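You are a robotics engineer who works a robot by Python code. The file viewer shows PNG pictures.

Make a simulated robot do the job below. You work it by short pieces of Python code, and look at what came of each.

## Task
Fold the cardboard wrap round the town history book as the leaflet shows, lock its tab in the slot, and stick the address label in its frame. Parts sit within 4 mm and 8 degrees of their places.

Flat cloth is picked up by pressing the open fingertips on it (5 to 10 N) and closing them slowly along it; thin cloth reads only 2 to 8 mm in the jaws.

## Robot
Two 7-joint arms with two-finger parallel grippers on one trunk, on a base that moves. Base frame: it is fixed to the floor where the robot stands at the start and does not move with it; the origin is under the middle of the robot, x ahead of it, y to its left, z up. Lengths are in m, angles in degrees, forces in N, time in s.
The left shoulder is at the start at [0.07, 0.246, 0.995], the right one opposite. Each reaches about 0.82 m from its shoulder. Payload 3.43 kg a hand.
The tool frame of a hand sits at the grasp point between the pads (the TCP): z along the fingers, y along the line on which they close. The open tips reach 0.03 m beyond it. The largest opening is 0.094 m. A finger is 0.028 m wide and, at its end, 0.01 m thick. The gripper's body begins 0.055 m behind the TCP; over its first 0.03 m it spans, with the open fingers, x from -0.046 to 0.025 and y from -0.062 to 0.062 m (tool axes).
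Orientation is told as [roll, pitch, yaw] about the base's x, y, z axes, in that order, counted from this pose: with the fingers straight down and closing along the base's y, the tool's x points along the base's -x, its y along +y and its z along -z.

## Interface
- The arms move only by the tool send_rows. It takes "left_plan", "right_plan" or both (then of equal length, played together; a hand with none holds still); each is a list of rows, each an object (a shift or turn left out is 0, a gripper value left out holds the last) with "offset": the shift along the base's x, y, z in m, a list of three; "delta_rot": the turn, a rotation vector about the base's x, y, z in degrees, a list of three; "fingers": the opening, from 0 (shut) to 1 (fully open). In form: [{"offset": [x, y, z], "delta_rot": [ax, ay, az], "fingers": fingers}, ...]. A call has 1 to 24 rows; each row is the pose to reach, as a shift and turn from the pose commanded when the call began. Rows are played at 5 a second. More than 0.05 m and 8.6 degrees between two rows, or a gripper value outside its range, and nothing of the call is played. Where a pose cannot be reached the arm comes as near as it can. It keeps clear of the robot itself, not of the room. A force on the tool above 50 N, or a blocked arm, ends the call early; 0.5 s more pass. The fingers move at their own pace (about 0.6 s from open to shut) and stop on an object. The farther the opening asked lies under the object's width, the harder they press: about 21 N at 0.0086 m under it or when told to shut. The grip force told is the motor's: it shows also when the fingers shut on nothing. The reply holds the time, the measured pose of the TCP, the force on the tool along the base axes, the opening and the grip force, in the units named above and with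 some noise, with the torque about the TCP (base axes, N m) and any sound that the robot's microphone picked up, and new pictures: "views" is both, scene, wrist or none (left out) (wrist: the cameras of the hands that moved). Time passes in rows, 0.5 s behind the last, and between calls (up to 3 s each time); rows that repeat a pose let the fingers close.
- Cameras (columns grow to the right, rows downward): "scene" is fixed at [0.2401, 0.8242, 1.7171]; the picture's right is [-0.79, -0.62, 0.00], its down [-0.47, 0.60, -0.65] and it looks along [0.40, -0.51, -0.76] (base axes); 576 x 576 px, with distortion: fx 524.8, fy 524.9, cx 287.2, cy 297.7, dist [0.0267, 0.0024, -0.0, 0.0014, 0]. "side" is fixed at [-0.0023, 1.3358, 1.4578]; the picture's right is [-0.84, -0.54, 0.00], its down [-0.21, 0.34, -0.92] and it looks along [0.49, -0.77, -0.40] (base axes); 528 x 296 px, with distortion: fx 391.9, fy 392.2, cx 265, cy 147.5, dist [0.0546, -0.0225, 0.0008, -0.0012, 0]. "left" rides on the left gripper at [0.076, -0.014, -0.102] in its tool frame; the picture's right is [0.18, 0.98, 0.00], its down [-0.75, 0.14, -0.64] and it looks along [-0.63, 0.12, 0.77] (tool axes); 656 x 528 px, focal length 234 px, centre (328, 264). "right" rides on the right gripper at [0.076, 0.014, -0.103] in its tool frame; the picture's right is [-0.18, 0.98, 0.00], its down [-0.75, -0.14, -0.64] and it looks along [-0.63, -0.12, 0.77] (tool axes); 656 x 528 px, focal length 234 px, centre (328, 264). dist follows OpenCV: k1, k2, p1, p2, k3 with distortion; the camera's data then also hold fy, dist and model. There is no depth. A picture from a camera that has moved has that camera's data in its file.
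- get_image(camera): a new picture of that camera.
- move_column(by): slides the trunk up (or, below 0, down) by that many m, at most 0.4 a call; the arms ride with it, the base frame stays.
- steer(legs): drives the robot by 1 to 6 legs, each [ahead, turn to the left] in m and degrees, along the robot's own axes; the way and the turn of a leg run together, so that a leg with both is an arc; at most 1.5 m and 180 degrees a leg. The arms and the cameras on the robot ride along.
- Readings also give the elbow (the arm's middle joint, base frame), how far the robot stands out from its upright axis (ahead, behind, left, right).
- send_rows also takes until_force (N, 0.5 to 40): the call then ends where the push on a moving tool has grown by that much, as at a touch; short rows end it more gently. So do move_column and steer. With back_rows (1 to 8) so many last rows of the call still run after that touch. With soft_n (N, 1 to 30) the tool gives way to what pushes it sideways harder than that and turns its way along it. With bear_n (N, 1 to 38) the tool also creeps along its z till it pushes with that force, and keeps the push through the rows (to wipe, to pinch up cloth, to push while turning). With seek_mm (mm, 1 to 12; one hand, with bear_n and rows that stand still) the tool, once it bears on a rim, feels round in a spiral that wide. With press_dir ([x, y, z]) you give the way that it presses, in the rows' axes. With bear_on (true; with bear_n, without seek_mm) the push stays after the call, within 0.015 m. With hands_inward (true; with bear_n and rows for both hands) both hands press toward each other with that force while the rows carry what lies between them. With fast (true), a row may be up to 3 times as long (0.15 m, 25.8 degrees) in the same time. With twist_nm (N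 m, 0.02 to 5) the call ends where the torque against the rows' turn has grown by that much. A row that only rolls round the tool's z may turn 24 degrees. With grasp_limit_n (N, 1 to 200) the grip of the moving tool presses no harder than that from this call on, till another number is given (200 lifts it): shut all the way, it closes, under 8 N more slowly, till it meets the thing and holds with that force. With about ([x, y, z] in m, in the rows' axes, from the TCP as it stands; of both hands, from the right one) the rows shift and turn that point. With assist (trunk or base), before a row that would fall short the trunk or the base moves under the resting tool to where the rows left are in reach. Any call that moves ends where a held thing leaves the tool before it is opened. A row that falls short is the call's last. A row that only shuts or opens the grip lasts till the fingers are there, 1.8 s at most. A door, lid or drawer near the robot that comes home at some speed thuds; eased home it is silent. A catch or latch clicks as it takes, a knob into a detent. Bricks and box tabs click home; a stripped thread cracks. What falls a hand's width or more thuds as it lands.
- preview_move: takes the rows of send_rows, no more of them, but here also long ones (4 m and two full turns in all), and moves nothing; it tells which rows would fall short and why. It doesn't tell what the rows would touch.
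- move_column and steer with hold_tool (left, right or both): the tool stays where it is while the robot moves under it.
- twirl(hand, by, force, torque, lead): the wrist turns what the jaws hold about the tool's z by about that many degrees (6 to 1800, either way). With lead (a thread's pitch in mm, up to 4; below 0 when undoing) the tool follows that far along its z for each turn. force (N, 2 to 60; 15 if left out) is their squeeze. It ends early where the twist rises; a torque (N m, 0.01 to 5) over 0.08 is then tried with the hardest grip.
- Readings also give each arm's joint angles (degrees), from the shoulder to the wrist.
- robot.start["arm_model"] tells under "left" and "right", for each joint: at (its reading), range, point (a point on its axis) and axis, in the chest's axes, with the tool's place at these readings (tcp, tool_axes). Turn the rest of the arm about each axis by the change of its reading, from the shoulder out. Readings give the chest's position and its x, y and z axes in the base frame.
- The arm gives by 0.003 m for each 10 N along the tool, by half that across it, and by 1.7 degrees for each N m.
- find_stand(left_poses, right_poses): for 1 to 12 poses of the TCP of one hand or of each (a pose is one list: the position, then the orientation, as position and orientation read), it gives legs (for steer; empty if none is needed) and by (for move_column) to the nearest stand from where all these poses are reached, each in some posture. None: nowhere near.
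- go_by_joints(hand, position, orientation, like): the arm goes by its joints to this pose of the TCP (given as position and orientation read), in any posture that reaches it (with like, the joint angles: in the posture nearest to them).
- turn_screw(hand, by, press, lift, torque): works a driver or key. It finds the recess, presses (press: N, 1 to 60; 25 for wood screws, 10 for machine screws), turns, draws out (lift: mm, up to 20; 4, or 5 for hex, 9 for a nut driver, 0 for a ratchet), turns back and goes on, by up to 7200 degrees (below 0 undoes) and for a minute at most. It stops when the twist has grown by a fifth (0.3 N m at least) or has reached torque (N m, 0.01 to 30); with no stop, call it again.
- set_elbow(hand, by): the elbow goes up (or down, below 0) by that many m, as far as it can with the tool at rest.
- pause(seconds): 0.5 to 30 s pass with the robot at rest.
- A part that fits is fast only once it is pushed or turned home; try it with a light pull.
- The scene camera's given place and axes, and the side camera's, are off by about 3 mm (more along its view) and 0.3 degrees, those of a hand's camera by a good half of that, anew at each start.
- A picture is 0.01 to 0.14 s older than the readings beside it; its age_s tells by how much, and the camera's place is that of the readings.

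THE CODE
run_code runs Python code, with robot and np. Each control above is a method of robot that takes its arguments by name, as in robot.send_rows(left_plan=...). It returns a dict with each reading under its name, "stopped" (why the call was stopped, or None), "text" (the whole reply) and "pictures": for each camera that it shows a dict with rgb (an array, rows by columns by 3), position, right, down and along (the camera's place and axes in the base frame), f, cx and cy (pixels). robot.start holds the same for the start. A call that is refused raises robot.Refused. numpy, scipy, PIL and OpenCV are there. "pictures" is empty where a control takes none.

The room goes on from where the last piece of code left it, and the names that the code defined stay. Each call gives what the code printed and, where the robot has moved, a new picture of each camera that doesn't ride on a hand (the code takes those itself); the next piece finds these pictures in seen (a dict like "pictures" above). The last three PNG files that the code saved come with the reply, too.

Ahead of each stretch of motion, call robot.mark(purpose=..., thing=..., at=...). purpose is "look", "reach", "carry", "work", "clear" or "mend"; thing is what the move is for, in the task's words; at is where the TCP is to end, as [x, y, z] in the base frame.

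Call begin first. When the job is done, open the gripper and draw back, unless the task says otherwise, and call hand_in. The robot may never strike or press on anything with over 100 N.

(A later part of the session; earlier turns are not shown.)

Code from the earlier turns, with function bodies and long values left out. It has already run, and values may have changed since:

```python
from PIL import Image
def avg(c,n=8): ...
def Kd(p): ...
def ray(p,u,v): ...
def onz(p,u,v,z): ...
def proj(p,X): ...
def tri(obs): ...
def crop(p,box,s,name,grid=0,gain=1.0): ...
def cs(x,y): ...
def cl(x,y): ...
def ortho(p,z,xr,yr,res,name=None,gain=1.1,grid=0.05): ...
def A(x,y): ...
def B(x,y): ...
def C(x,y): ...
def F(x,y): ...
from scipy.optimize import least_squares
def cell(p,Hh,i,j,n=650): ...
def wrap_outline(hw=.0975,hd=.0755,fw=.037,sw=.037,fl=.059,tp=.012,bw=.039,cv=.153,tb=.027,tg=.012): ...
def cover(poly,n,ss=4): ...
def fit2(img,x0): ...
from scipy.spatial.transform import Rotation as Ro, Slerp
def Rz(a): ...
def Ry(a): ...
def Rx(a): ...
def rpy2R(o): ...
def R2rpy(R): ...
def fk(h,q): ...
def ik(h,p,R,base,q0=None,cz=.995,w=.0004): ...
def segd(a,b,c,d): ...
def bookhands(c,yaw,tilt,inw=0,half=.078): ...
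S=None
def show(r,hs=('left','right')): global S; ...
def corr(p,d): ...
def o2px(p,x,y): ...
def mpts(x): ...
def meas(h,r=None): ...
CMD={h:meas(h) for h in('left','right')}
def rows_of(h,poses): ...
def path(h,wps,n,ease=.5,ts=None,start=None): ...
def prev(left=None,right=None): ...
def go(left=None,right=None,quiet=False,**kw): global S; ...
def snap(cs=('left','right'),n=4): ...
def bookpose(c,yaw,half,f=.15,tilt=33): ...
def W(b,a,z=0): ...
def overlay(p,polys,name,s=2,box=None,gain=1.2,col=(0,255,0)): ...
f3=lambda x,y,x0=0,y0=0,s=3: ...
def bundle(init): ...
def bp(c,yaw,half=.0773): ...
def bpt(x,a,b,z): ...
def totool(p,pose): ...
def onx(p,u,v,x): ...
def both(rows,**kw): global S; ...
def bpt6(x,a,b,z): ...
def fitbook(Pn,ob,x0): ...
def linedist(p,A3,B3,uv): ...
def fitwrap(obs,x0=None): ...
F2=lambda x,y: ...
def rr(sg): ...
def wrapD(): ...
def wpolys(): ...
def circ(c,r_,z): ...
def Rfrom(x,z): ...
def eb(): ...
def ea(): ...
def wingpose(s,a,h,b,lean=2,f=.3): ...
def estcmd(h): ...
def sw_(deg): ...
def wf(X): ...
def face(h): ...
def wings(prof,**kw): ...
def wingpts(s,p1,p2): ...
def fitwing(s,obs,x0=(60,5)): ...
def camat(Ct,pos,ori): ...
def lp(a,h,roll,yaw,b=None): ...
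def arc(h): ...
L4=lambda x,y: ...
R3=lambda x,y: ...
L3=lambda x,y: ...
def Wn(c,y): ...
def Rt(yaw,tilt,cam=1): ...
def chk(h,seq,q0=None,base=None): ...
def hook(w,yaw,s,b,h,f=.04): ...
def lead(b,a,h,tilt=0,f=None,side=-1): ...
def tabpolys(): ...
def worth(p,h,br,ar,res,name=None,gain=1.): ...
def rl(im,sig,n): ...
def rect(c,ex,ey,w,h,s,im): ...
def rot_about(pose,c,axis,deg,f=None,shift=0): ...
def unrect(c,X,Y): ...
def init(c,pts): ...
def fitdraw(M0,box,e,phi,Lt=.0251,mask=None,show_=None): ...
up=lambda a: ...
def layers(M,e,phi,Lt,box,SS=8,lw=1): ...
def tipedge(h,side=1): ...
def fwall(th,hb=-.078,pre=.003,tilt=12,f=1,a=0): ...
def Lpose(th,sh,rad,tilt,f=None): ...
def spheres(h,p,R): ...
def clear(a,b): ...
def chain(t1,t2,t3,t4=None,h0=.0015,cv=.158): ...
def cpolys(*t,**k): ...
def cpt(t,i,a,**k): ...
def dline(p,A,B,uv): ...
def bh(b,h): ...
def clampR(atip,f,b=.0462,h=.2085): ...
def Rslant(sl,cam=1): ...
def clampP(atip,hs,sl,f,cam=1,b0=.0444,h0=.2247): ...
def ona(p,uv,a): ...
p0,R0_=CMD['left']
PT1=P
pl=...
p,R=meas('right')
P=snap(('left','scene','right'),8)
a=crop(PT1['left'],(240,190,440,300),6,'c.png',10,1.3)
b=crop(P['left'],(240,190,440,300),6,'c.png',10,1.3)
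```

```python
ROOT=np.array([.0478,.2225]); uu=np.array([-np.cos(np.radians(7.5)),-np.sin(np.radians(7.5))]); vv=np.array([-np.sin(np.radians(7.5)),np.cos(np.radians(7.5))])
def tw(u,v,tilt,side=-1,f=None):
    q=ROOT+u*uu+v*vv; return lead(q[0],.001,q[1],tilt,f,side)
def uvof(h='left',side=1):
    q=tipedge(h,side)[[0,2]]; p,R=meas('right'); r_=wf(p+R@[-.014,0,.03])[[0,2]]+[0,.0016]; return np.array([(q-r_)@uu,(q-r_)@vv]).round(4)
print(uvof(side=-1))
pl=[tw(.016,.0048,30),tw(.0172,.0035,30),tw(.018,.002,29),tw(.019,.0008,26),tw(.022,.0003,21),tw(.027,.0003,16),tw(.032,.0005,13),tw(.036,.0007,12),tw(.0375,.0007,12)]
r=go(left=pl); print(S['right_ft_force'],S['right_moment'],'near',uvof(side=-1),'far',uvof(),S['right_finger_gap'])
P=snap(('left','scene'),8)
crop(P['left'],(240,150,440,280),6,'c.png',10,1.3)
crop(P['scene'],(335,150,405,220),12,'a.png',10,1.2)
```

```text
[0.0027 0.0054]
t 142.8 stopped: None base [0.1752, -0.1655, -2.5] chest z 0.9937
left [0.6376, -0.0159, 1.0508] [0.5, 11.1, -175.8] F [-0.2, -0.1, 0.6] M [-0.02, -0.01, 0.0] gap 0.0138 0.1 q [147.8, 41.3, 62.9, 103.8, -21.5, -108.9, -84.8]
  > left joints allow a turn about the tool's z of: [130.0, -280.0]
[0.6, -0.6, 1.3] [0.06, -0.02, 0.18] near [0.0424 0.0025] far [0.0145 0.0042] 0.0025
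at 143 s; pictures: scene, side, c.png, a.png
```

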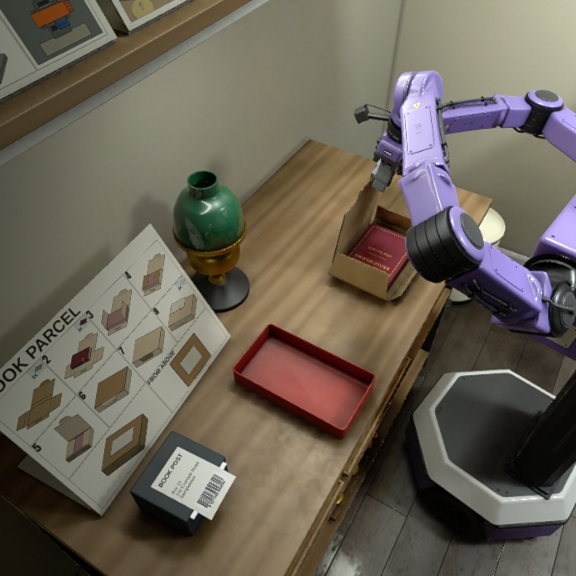

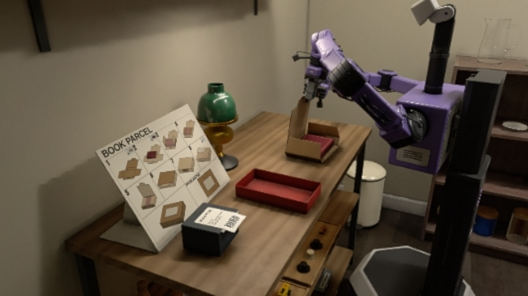

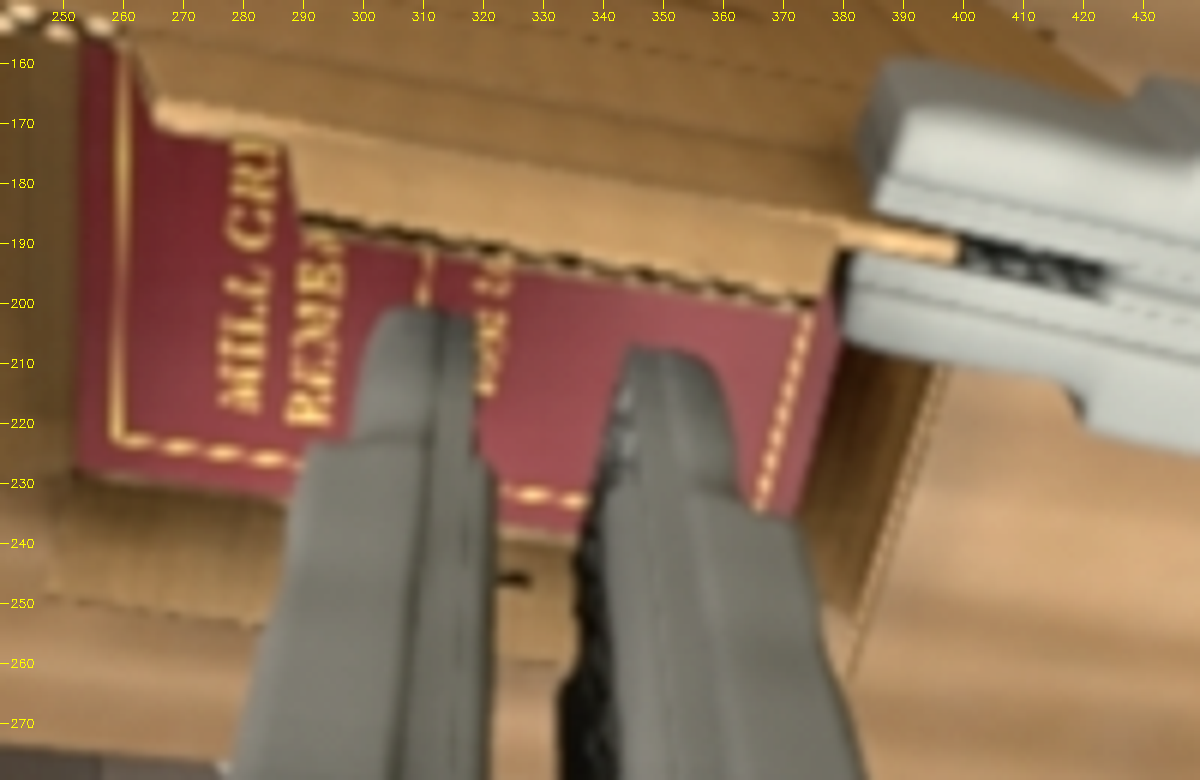

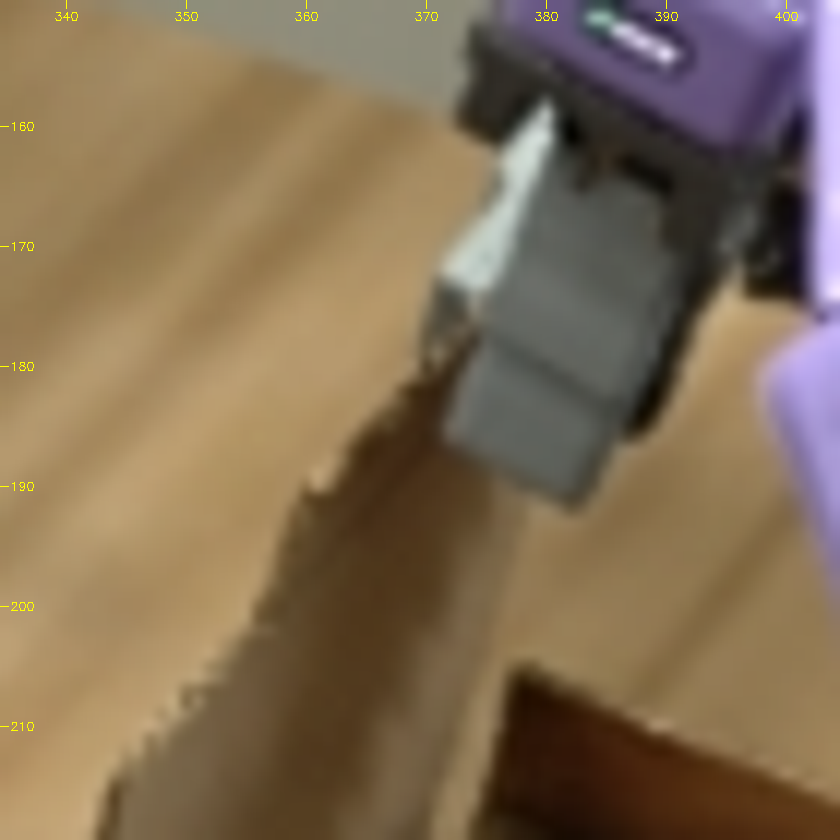

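```python
def tongue_state(Q,rootuv,tipuv):
    p=Q['left']; A=wf(onz(p,*rootuv,1.0222))[[0,2]]
    def f(b): 
        q=A+.0103*(np.sin(np.radians(b[0]))*uu+np.cos(np.radians(b[0]))*vv); return [proj(p,W(q[0],.001,q[1]))[0][1]-tipuv[1]]
    return A,least_squares(f,[40.]).x[0]
A,be=tongue_state(P,(330,178.5),(330,192.5)); print(A,be,tipedge('left'),wf(CMD['left'][0]+CMD['left'][1]@[.014,0,.03]))
p,R=meas('left'); g=S['left_finger_gap']/2
print(proj(P['left'],[p+R@[.014,-g,.03],p+R@[.014,g,.03]]),f3(478,312,240,150,6),f3(630,345,240,150,6))
ROOT=np.array([A[0],.2222])
pl=[tw(.012,.009,12,1),tw(.008,.0135,12,1),tw(.003,.0135,12,1),tw(.0015,.0105,12,1)]
r=go(left=pl); print(S['right_ft_force'],'far',uvof(),tipedge('left'))
P=snap(('left',),8)
crop(P['left'],(240,160,440,260),6,'c.png',10,1.3);
```

```text
[0.0465 0.2222] 26.824189738903055 [ 0.032  -0.0013  0.2241] [0.0379 0.001  0.2241]
[[322.9603594  203.09586504]
 [345.05145115 206.97102758]] [319.16666667 201.5       ] [344.5 207. ]
t 143.9 stopped: None base [0.1752, -0.1655, -2.5] chest z 0.9938
left [0.6447, -0.0147, 1.0601] [0.6, 10.9, -175.8] F [0.3, 0.8, 1.1] M [0.0, 0.0, 0.01] gap 0.0138 0.0 q [147.9, 40.3, 62.8, 101.5, -20.4, -109.9, -85.5]
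  > left joints allow a turn about the tool's z of: [130.0, -280.0]
[-0.2, -0.2, 0.9] far [0.0059 0.0125] [ 0.0391 -0.0007  0.2333]
at 144 s; pictures: scene, side, c.png
```

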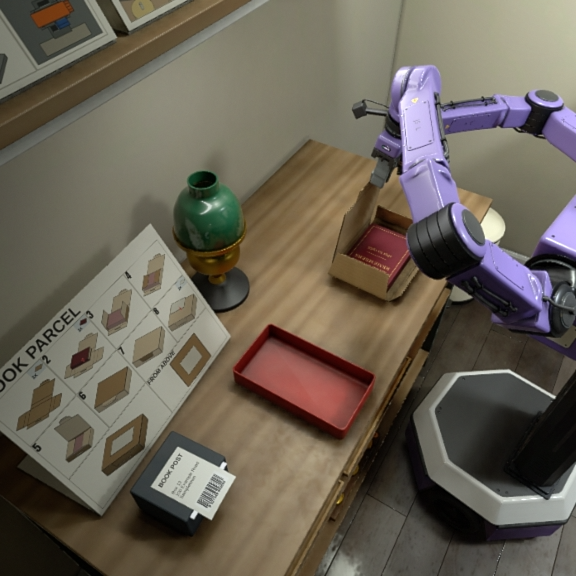

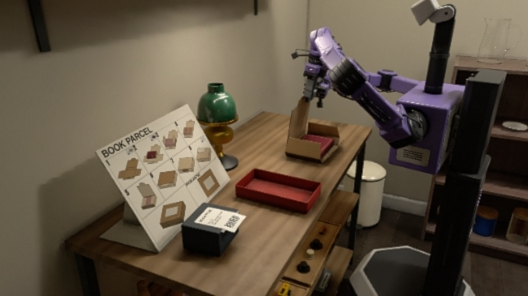

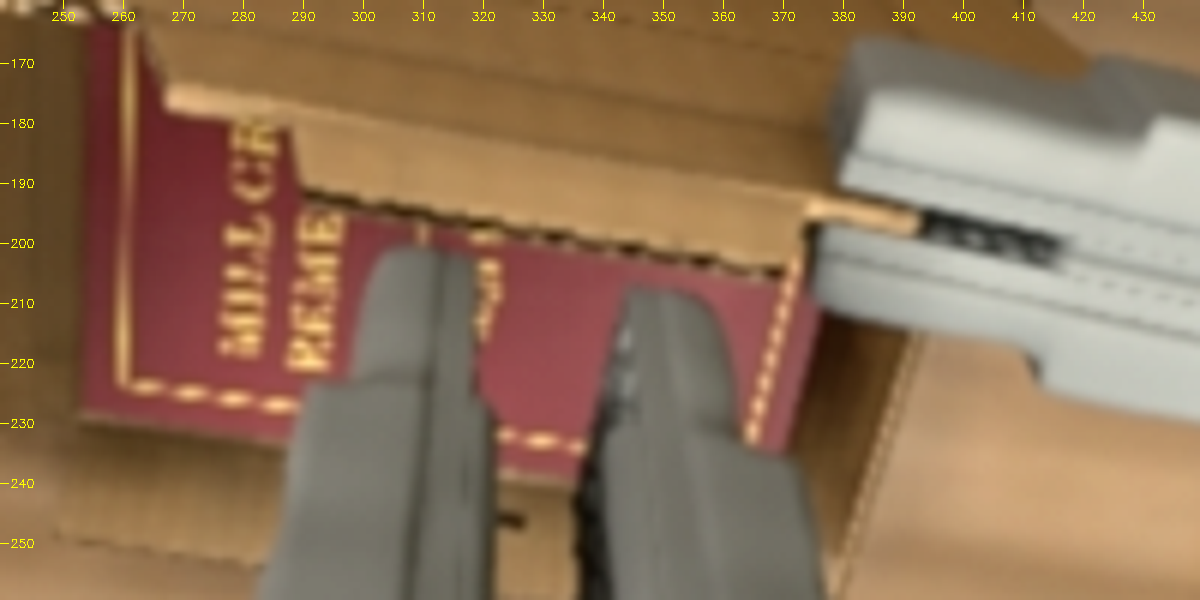

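```python
OU=-.0045
pl=[tw(u+OU,v,12,1) for u,v in((.001,.0115),(-.004,.0112),(-.0045,.0095),(0,.0068),(.0035,.0045),(.006,.0022),(.0075,.0002),(.008,-.0012),(.008,-.0015))]
r=go(left=pl); print(S['right_ft_force'],S['right_moment'],'far',uvof(),tipedge('left'))
P=snap(('left','scene'),8)
crop(P['left'],(240,160,440,260),6,'c.png',10,1.3);crop(P['scene'],(335,150,405,220),12,'a.png',10,1.2);
```

```text
t 145.9 stopped: None base [0.1752, -0.1655, -2.5] chest z 0.9938
left [0.6435, -0.0137, 1.0498] [0.4, 11.5, -175.8] F [2.8, -0.2, 4.6] M [0.03, -0.16, -0.01] gap 0.0137 0.1 q [147.5, 40.9, 62.4, 103.1, -22.4, -108.1, -85.7]
  > left joints allow a turn about the tool's z of: [130.0, -280.0]
[-3.0, 0.0, 0.2] [0.03, -0.08, 0.16] far [0.0062 0.0031] [0.0382 0.0005 0.2232]
at 146 s; pictures: scene, side, c.png, a.png
```

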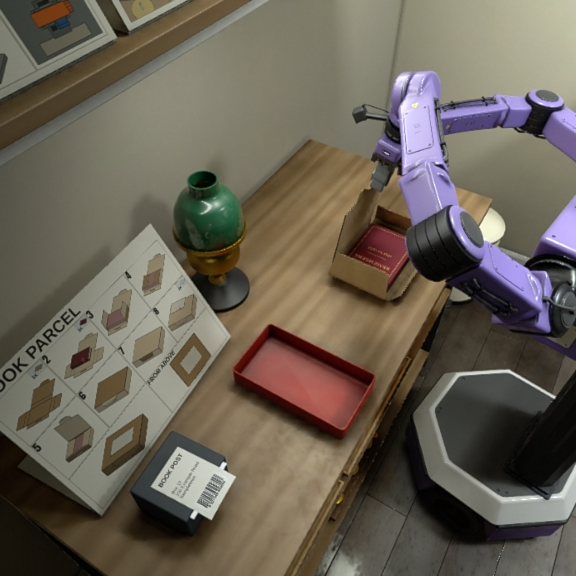

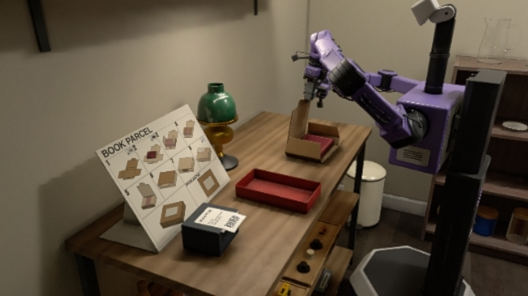

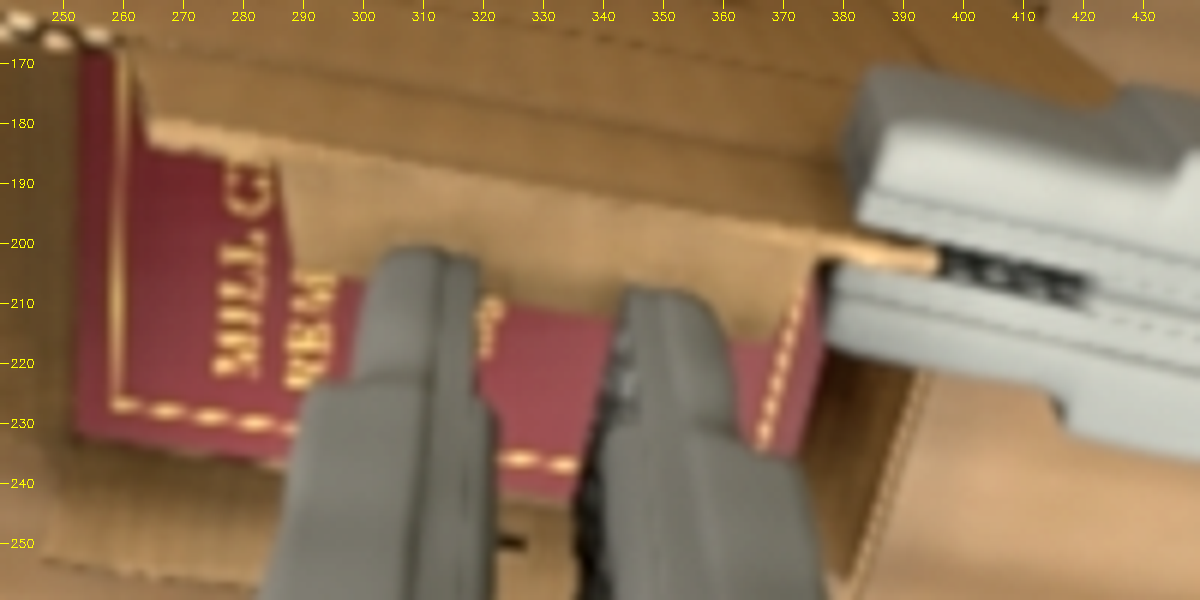

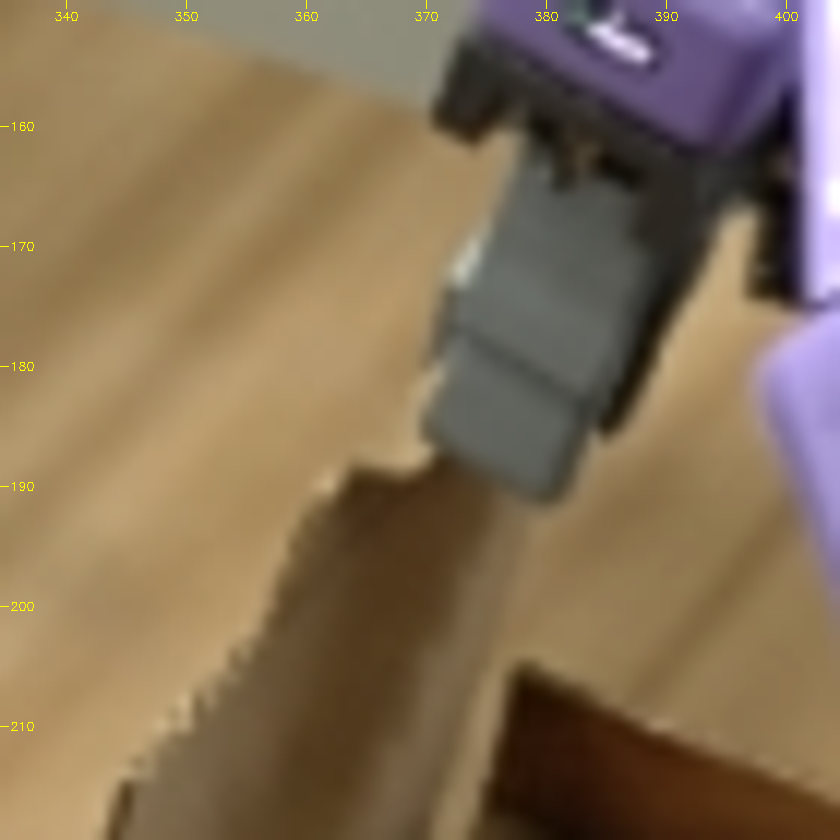

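```python
pl=[tw(u+OU,v,12,1) for u,v in((.0062,-.0035),(.0045,-.0055),(.002,-.0078),(-.0005,-.0098),(-.003,-.011),(-.0052,-.012),(-.0052,-.012))]
r=go(left=pl); print(S['right_ft_force'],S['right_moment'],'far',uvof(),tipedge('left'))
P=snap(('left','scene'),8)
crop(P['left'],(240,160,440,260),6,'c.png',10,1.3);crop(P['scene'],(335,150,405,220),12,'a.png',10,1.2);
```

```text
t 147.7 stopped: None base [0.1752, -0.1655, -2.5] chest z 0.994
left [0.6556, -0.015, 1.039] [0.4, 10.6, -175.9] F [-8.6, 0.2, 0.3] M [-0.02, 0.27, -0.03] gap 0.0138 0.0 q [144.3, 40.5, 63.3, 101.6, -23.9, -107.8, -86.5]
  > left joints allow a turn about the tool's z of: [130.0, -290.0]
[9.1, 0.8, 0.2] [0.0, 0.08, -0.24] far [ 0.0031 -0.0099] [ 0.0498 -0.0017  0.2121]
at 148 s; pictures: scene, side, c.png, a.png
```

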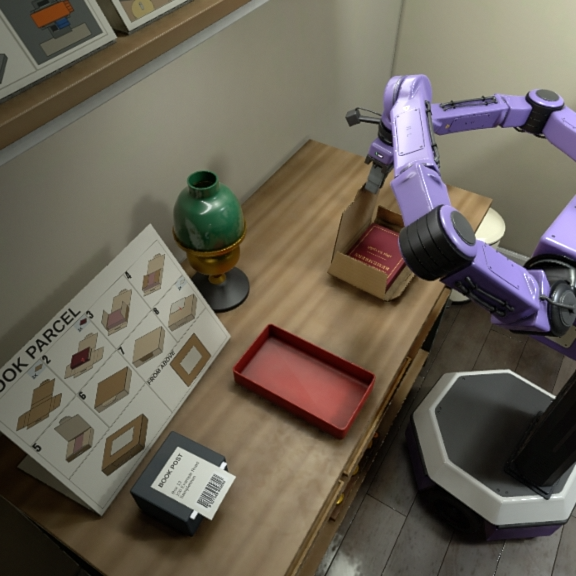

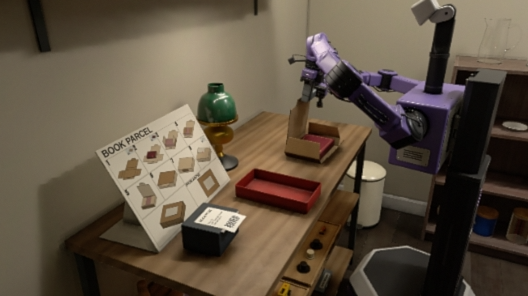

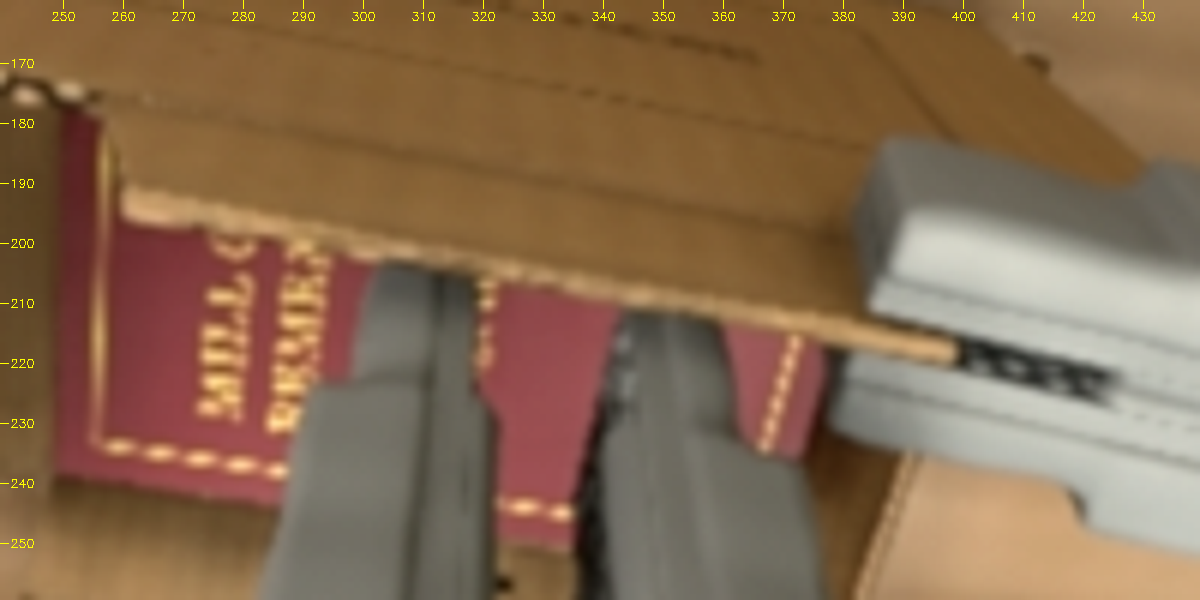

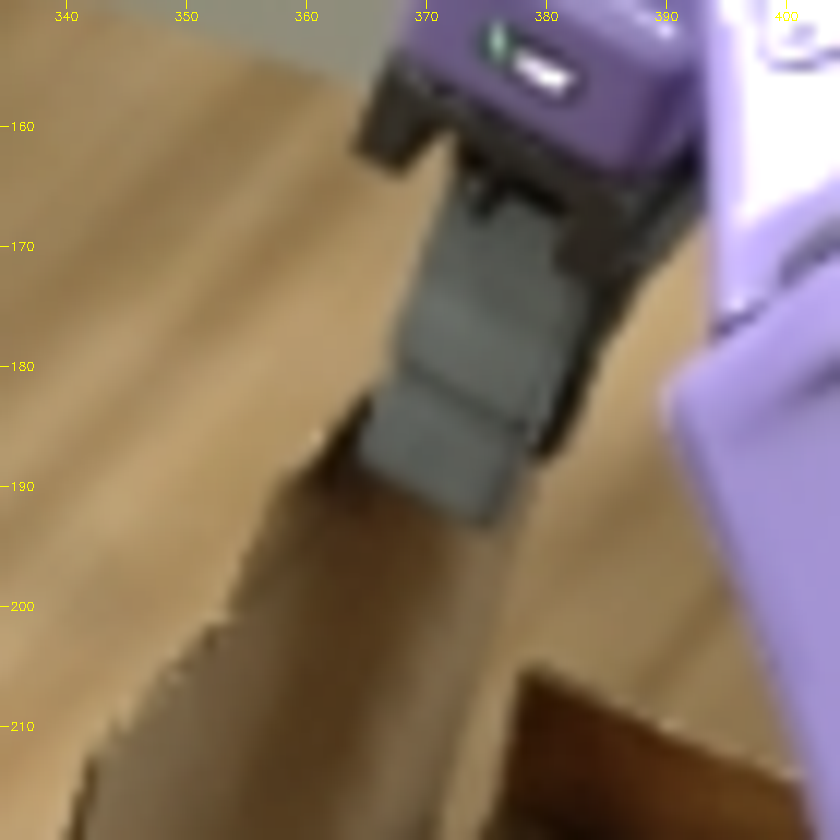

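```python
pl=[tw(u+OU,v,12,1) for u,v in((0,-.011),(.008,-.007),(.016,-.002),(.021,.002))]
robot.mark(purpose='clear',thing='tab of the wrap',at=[float(v) for v in pl[-1][0]])
r=go(left=pl); print(S['right_ft_force'],'far',uvof(),tipedge('left'))
P=snap(('left','scene','right','side'),8)
crop(P['left'],(240,130,440,250),6,'c.png',10,1.3);crop(P['scene'],(335,150,405,220),12,'a.png',10,1.2);crop(P['right'],(270,150,400,280),7,'b.png',10,1.5);
```

```text
t 148.9 stopped: None base [0.1752, -0.1655, -2.5] chest z 0.994
left [0.6377, -0.013, 1.048] [-0.2, 12.5, -175.7] F [0.5, -0.4, -0.8] M [0.01, -0.02, -0.04] gap 0.0138 0.0 q [148.0, 42.1, 62.9, 105.6, -23.6, -108.3, -83.9]
  > left joints allow a turn about the tool's z of: [130.0, -280.0]
[0.2, -1.0, 0.7] far [0.0151 0.0019] [0.033  0.002  0.2217]
at 149 s; pictures: scene, side, c.png, a.png, b.png
```

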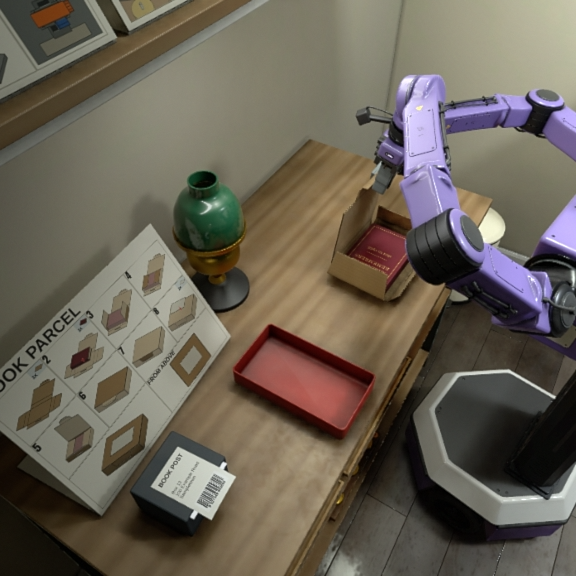

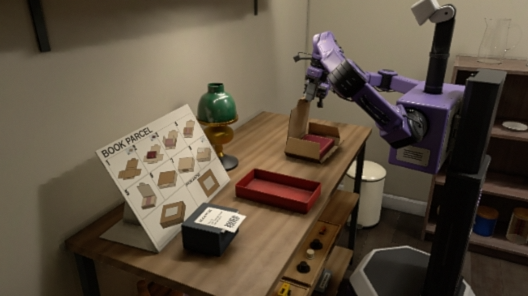

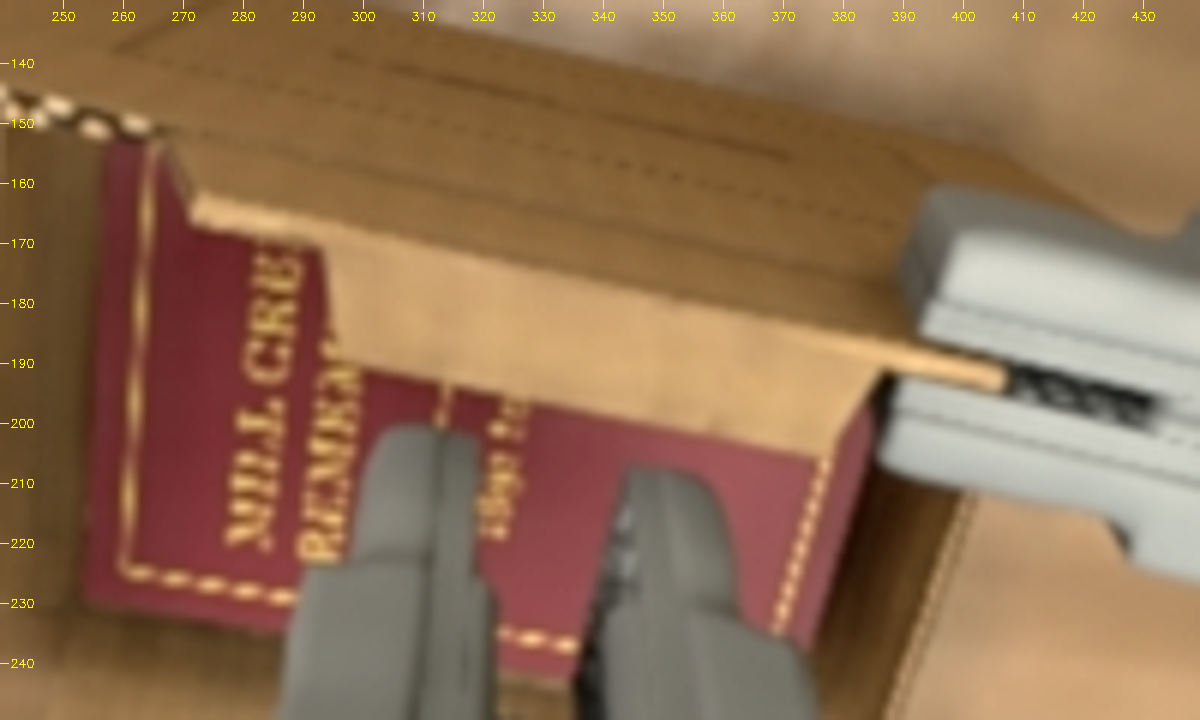

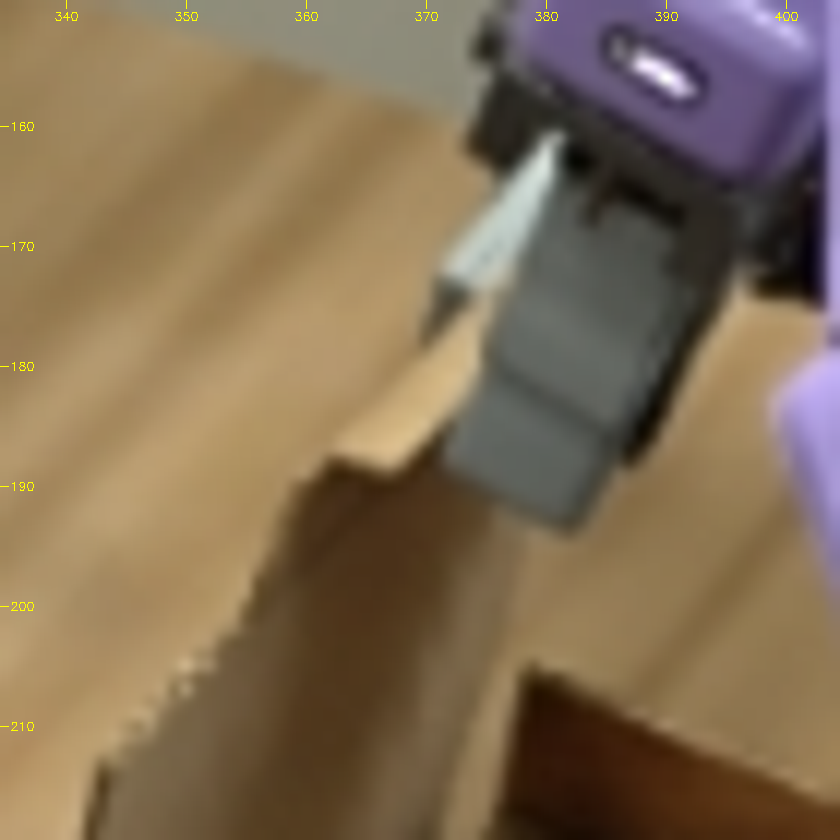

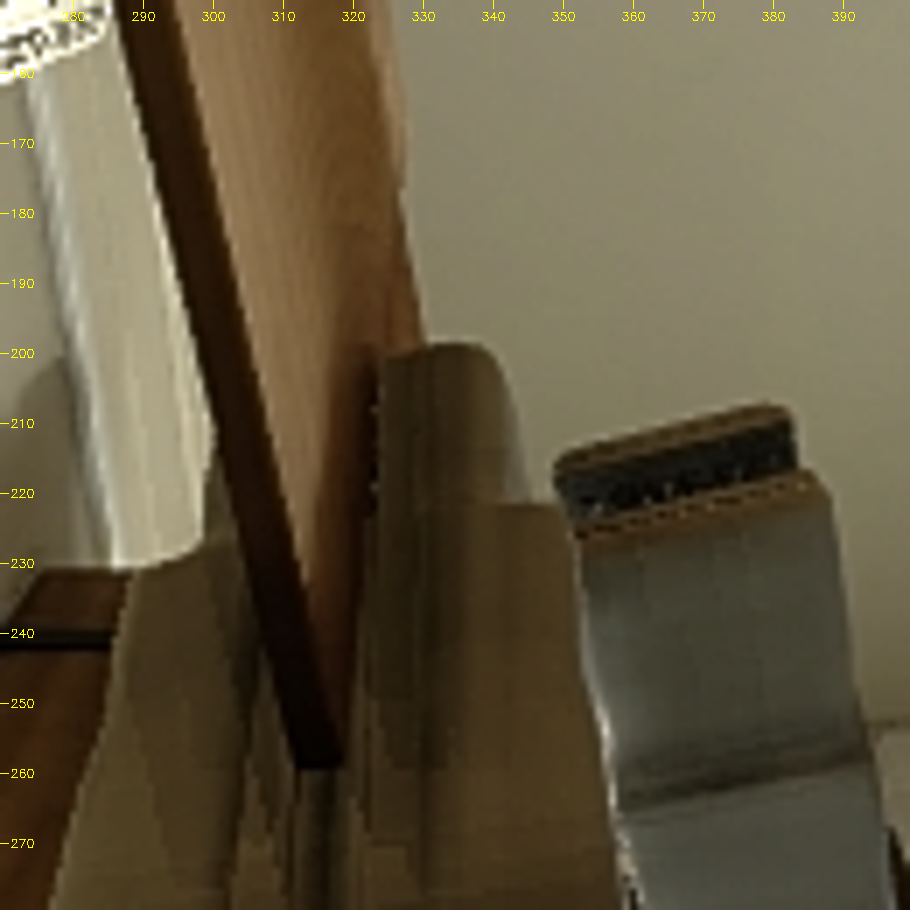

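```python
for h in CMD: print(h,(meas(h)[0]-CMD[h][0]).round(4))
def wingpt(wall,flap,r):
    w_,f_=np.radians(wall),np.radians(flap)
    return np.array([.0965,.0015])+.037*np.array([np.cos(w_),np.sin(w_)])+r*np.array([np.cos(f_),np.sin(f_)])+.0015*np.array([np.sin(f_),-np.cos(f_)])
print(wingpt(53,116,.046),wingpt(90,178,.046),wingpt(56,117,.0495),wingpt(90,178,.0495))
def flapR(a,h,b=-.04,tilt=45): return lead(b,-a+.047,h,tilt,1)
HB=W(.0735,0,.0015); T0=CMD['right']
arc=[rot_about(T0,HB,ea(),d,f,shift=-ea()*o) for d,f,o in((3,.0,0),(8,.12,.0),(15,.2,.004),(22,.25,.016),(28,.3,.036),(32,.3,.06),(34,.3,.085))]
end=flapR(.135,.105,-.04)
Rm=Slerp([0,1],Ro.from_matrix([arc[-1][1],end[1]]))
print(np.degrees(Ro.from_matrix(end[1]@arc[-1][1].T).magnitude()))
RP=arc+path('right',[(W(.12,-.19,.195),Rm(.2).as_matrix(),1),(W(.0,-.17,.17),Rm(.7).as_matrix(),1),end],21,ease=.15,ts=[.2,.7,1],start=arc[-1][:2])
Rl=wingpose(1,.12,.1,.03,3)[1]
Rml=Slerp([0,1],Ro.from_matrix([CMD['left'][1],Rl]))
LP=path('left',[(W(-.005,.03,.255),Rml(.2).as_matrix(),.3),(W(.0,.11,.2),Rml(.7).as_matrix(),.3),wingpose(1,.112,.105,.028,3),wingpose(1,.106,.0745,.03,3)],17,ease=.3,ts=[.2,.58,.87,1])
LP+=[wingpose(1,*wingpt(53+37*u,116+62*u,.046),.03,3) for u in(.04,.16,.34,.55,.75,.91,1)]
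print(len(RP),len(LP))
prev(left=LP[:24],right=RP[:24])
print([round(float(clear(a,b)),3) for a,b in zip(LP+[LP[-1]]*4,RP)])
for p,R,f in RP[6::2]: print(wf(p+R@[0,0,.03]).round(3),wf(p+R@[.078,.014,-.11]).round(3),[wf(p+R@[-.014,y,.03]).round(3) for y in(-.05,.05)])
```

```text
left [ 0.0028  0.0011 -0.0005]
right [ 0.003  -0.0019 -0.    ]
[0.09995027 0.0730516 ] [0.05058037 0.04160446] [0.09605412 0.0769602 ] [0.0470825  0.04172661]
161.34596484507355
28 24
preview: every row is in reach
[0.042, 0.063, 0.093, 0.128, 0.164, 0.188, 0.212, 0.22, 0.232, 0.243, 0.248, 0.242, 0.233, 0.227, 0.222, 0.216, 0.21, 0.2, 0.189, 0.168, 0.149, 0.133, 0.119, 0.108, 0.102, 0.096, 0.093, 0.091]
[ 0.166 -0.117  0.186] [ 0.128 -0.266  0.141] [array([ 0.217, -0.115,  0.176]), array([ 0.127, -0.115,  0.221])]
[ 0.143 -0.143  0.185] [ 0.128 -0.301  0.156] [array([ 0.195, -0.136,  0.183]), array([ 0.099, -0.142,  0.213])]
[ 0.12  -0.163  0.182] [ 0.127 -0.323  0.174] [array([ 0.17 , -0.15 ,  0.188]), array([ 0.072, -0.163,  0.201])]
[ 0.097 -0.165  0.176] [ 0.123 -0.322  0.196] [array([ 0.143, -0.144,  0.189]), array([ 0.046, -0.17 ,  0.187])]
[ 0.074 -0.166  0.169] [ 0.112 -0.314  0.218] [array([ 0.114, -0.137,  0.186]), array([ 0.023, -0.176,  0.17 ])]
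[ 0.05  -0.166  0.16 ] [ 0.095 -0.298  0.24 ] [array([ 0.082, -0.13 ,  0.179]), array([ 0.002, -0.183,  0.153])]
[ 0.029 -0.166  0.151] [ 0.07  -0.277  0.26 ] [array([ 0.052, -0.123,  0.17 ]), array([-0.015, -0.19 ,  0.138])]
[ 0.011 -0.164  0.143] [ 0.041 -0.252  0.274] [array([ 0.024, -0.116,  0.158]), array([-0.026, -0.196,  0.127])]
[-0.004 -0.156  0.136] [ 0.009 -0.219  0.283] [array([ 0.001, -0.105,  0.145]), array([-0.034, -0.195,  0.119])]
[-0.016 -0.132  0.127] [-0.025 -0.173  0.283] [array([-0.018, -0.08 ,  0.129]), array([-0.037, -0.177,  0.112])]
[-0.026 -0.103  0.119] [-0.058 -0.125  0.275] [array([-0.034, -0.052,  0.113]), array([-0.039, -0.151,  0.107])]
at 149 s; pictures: scene, side
```

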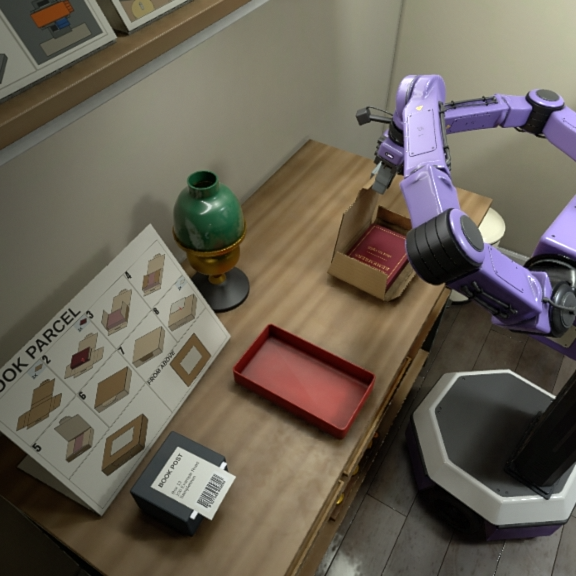

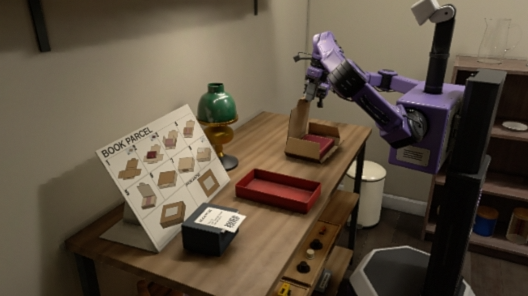

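```python
def steps(h,pl):
    q=[CMD[h]]+[x[:2] for x in pl]
    return max(np.linalg.norm(q[i+1][0]-q[i][0]) for i in range(len(pl))).round(3),max(np.degrees(Ro.from_matrix(q[i+1][1]@q[i][1].T).magnitude()) for i in range(len(pl))).round(1)
RP=arc+path('right',[(W(.12,-.19,.195),Rm(.2).as_matrix(),1),(W(.0,-.17,.17),Rm(.7).as_matrix(),1),end],21,ease=.1,ts=[.2,.7,1],start=arc[-1][:2])
print(steps('left',LP),steps('right',RP))
robot.mark(purpose='reach',thing='side flaps of the wrap',at=[float(v) for v in LP[16][0]])
r=go(left=LP[:17],right=RP[:17])
print(face('left'))
P=snap(('right','scene','left'),4)
overlay(P['left'],wpolys()[:1],'c.png',s=2,box=(0,0,656,340))
overlay(P['right'],wpolys()[:1],'b.png',s=2,box=(0,0,656,400))
overlay(P['scene'],wpolys()[:1],'a.png',s=5,box=(260,130,480,340))
```

```text
(np.float64(0.02), np.float64(8.0)) (np.float64(0.03), np.float64(8.1))
t 153.2 stopped: None base [0.1752, -0.1655, -2.5] chest z 0.9933
left [0.6486, 0.105, 0.9058] [0.0, 3.2, -85.7] F [-0.4, 0.0, -0.4] M [-0.02, 0.0, 0.0] gap 0.0278 0.0 q [147.1, 53.6, 39.1, 110.6, -33.4, -99.4, -12.4]
right [0.6926, -0.1923, 0.9855] [-17.3, -26.7, 135.9] F [0.4, -1.1, 0.5] M [0.0, -0.03, 0.02] gap 0.0938 0.2 q [111.4, 28.2, 85.5, 81.3, -20.3, -93.1, -53.3]
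  > left joints allow a turn about the tool's z of: [180.0, -260.0]
  > right joints allow a turn about the tool's z of: [270.0, -160.0]
[0.0325 0.1065 0.0751]
at 153 s; pictures: scene, side, c.png, b.png, a.png
```

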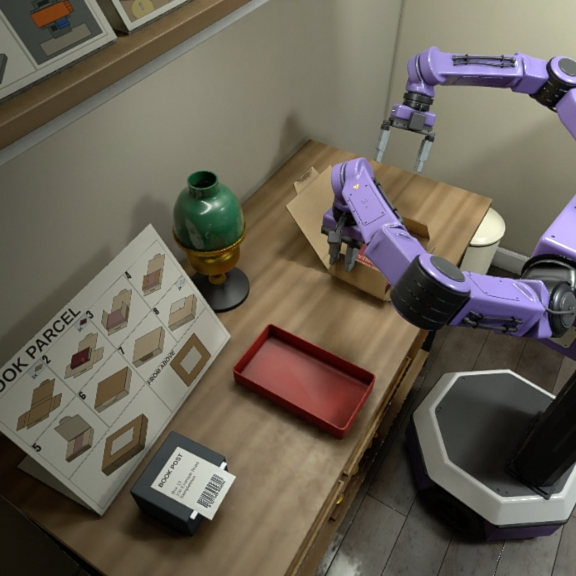

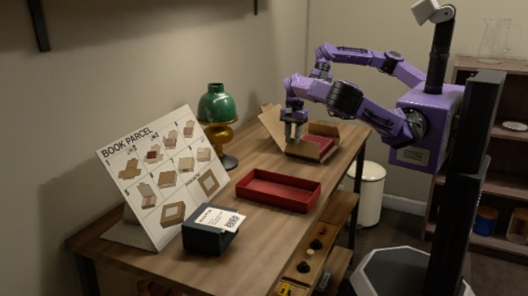

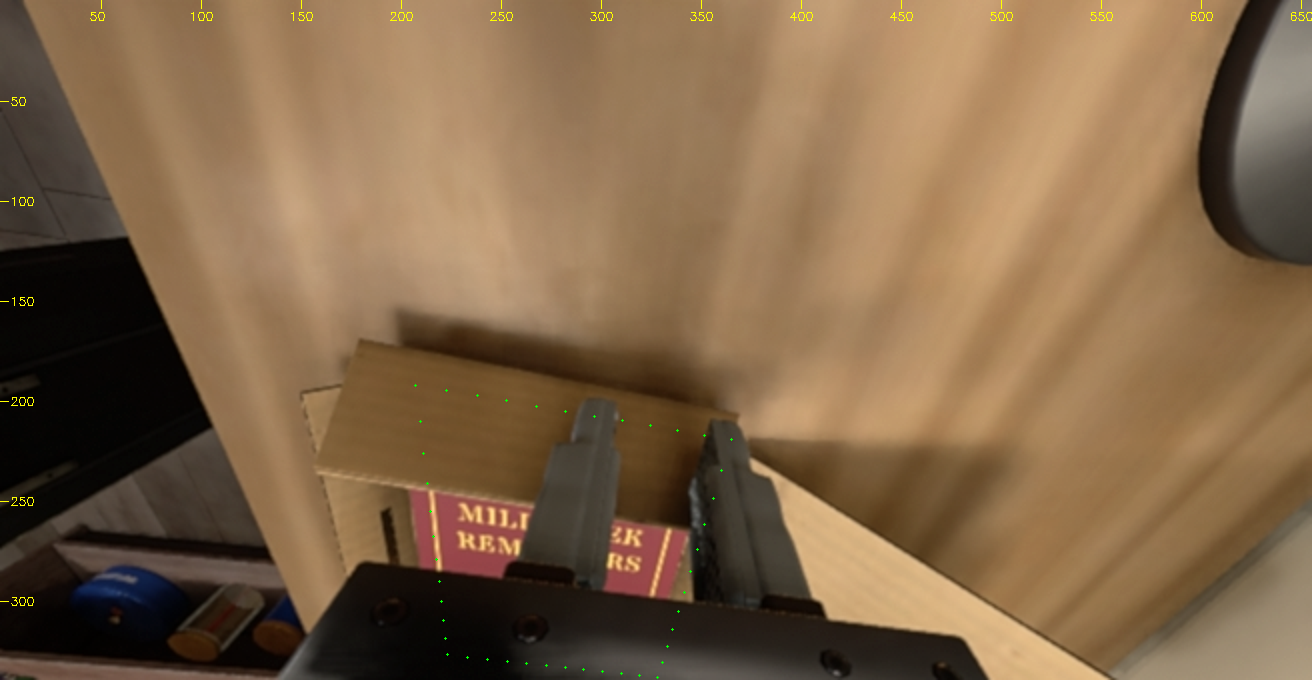

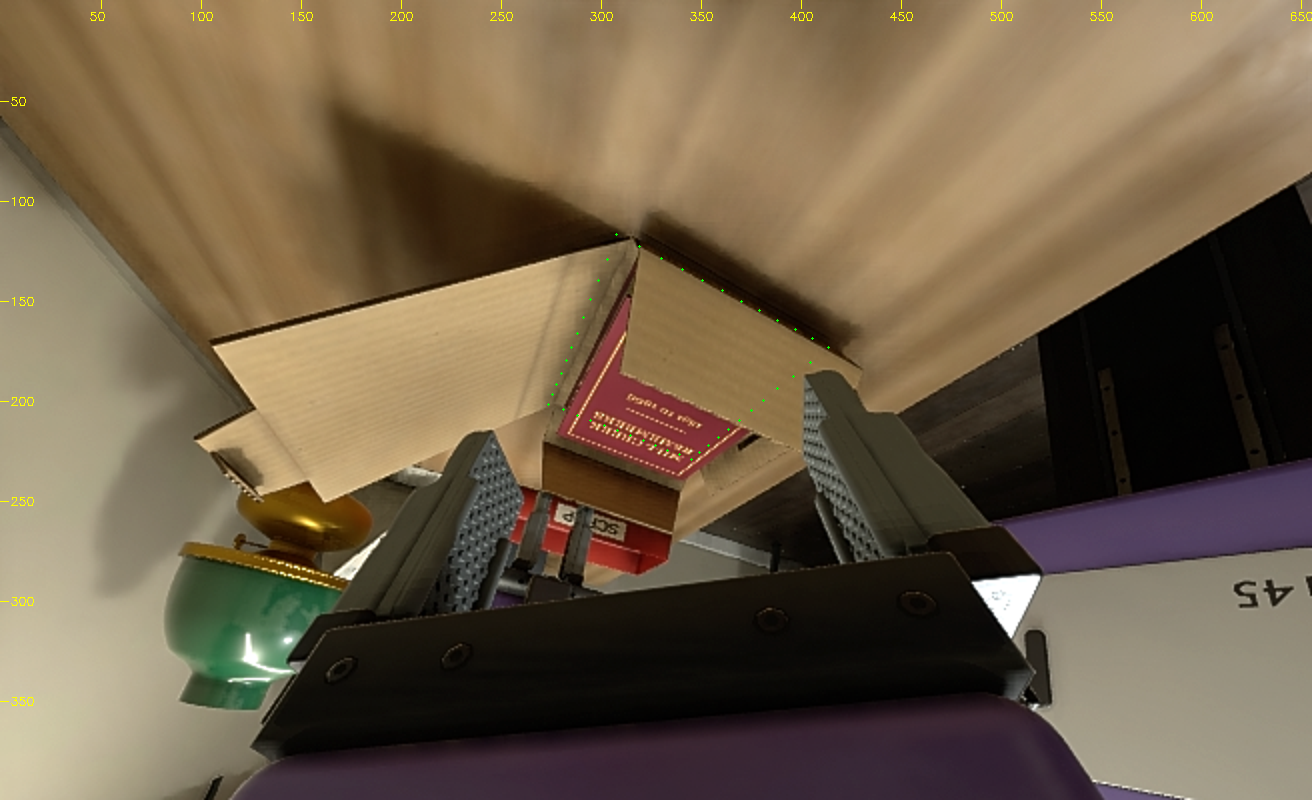

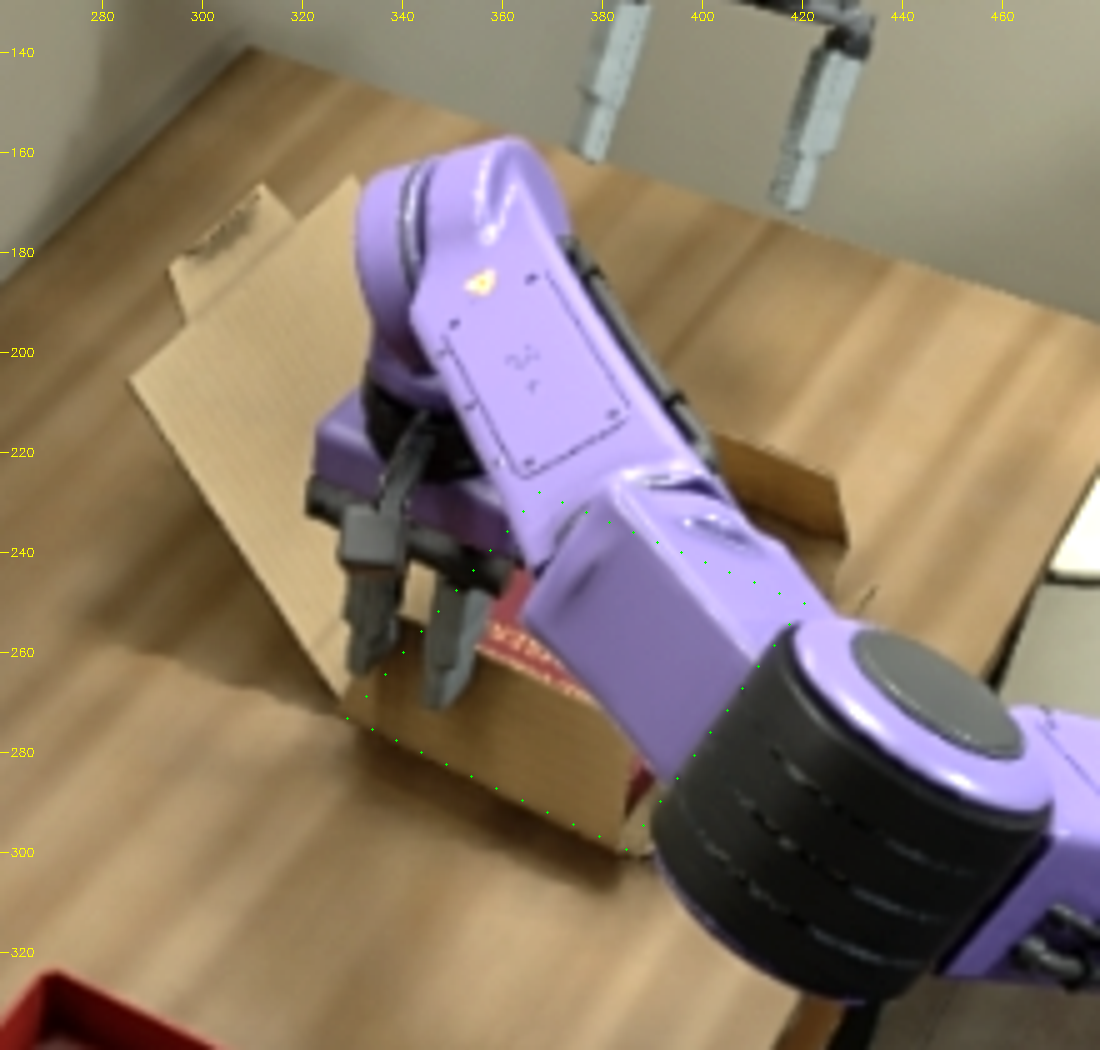

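```python
print('L root',[wf(onz(P['left'],*f3(*q,0,0,2),.831)) for q in((360,340),(738,414))])
print('R root',[wf(onz(P['right'],*f3(*q,0,0,2),.832)) for q in((638,247),)],'R cam: left root',[wf(onz(P['right'],*f3(*q,0,0,2),.831)) for q in((543,441),(681,492))])
print('scene',[wf(onz(P['scene'],*f3(*q,260,130,5),.831)) for q in((620,850),(340,712))],wf(onz(P['scene'],*f3(848,545,260,130,5),.832)))
cl=tri([(P['scene'],*f3(130,380,260,130,5)),(P['right'],*f3(325,501,0,0,2))]); cr=tri([(P['scene'],*f3(353,176,260,130,5)),(P['right'],*f3(213,345,0,0,2))])
print('cover corners',wf(cl[0]),cl[1],wf(cr[0]),cr[1])
tl_=tri([(P['scene'],*f3(262,184,260,130,5)),(P['right'],*f3(195,439,0,0,2))]); print('shoulder R',wf(tl_[0]),tl_[1])
print('tips',wf(tri([(P['left'],*f3(316,466,0,0,2)),(P['right'],*f3(673,531,0,0,2))])[0]))
print('book L cam',[wf(onz(P['left'],*f3(*q,0,0,2),.833)) for q in((409,490),(690,532))])
```

```text
L root [array([-0.0794,  0.123 ,  0.031 ]), array([0.0659, 0.1207, 0.031 ])]
R root [array([ 0.0647, -0.1215,  0.032 ])] R cam: left root [array([0.0683, 0.1132, 0.031 ]), array([-0.0779,  0.1164,  0.031 ])]
scene [array([-0.0803,  0.1232,  0.031 ]), array([0.066, 0.12 , 0.031])] [-0.083  -0.1142  0.032 ]
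cover corners [0.2016 0.0919 0.1452] [0.0008, 0.0008] [ 0.1978 -0.0989  0.1451] [0.0005, 0.0005]
shoulder R [ 0.2167 -0.0435  0.1652] [0.0009, 0.0009]
tips [-0.0711  0.1001  0.0818]
book L cam [array([-0.0687,  0.0603,  0.033 ]), array([0.0599, 0.0599, 0.033 ])]
at 153 s; pictures: none, as the robot has not moved
```

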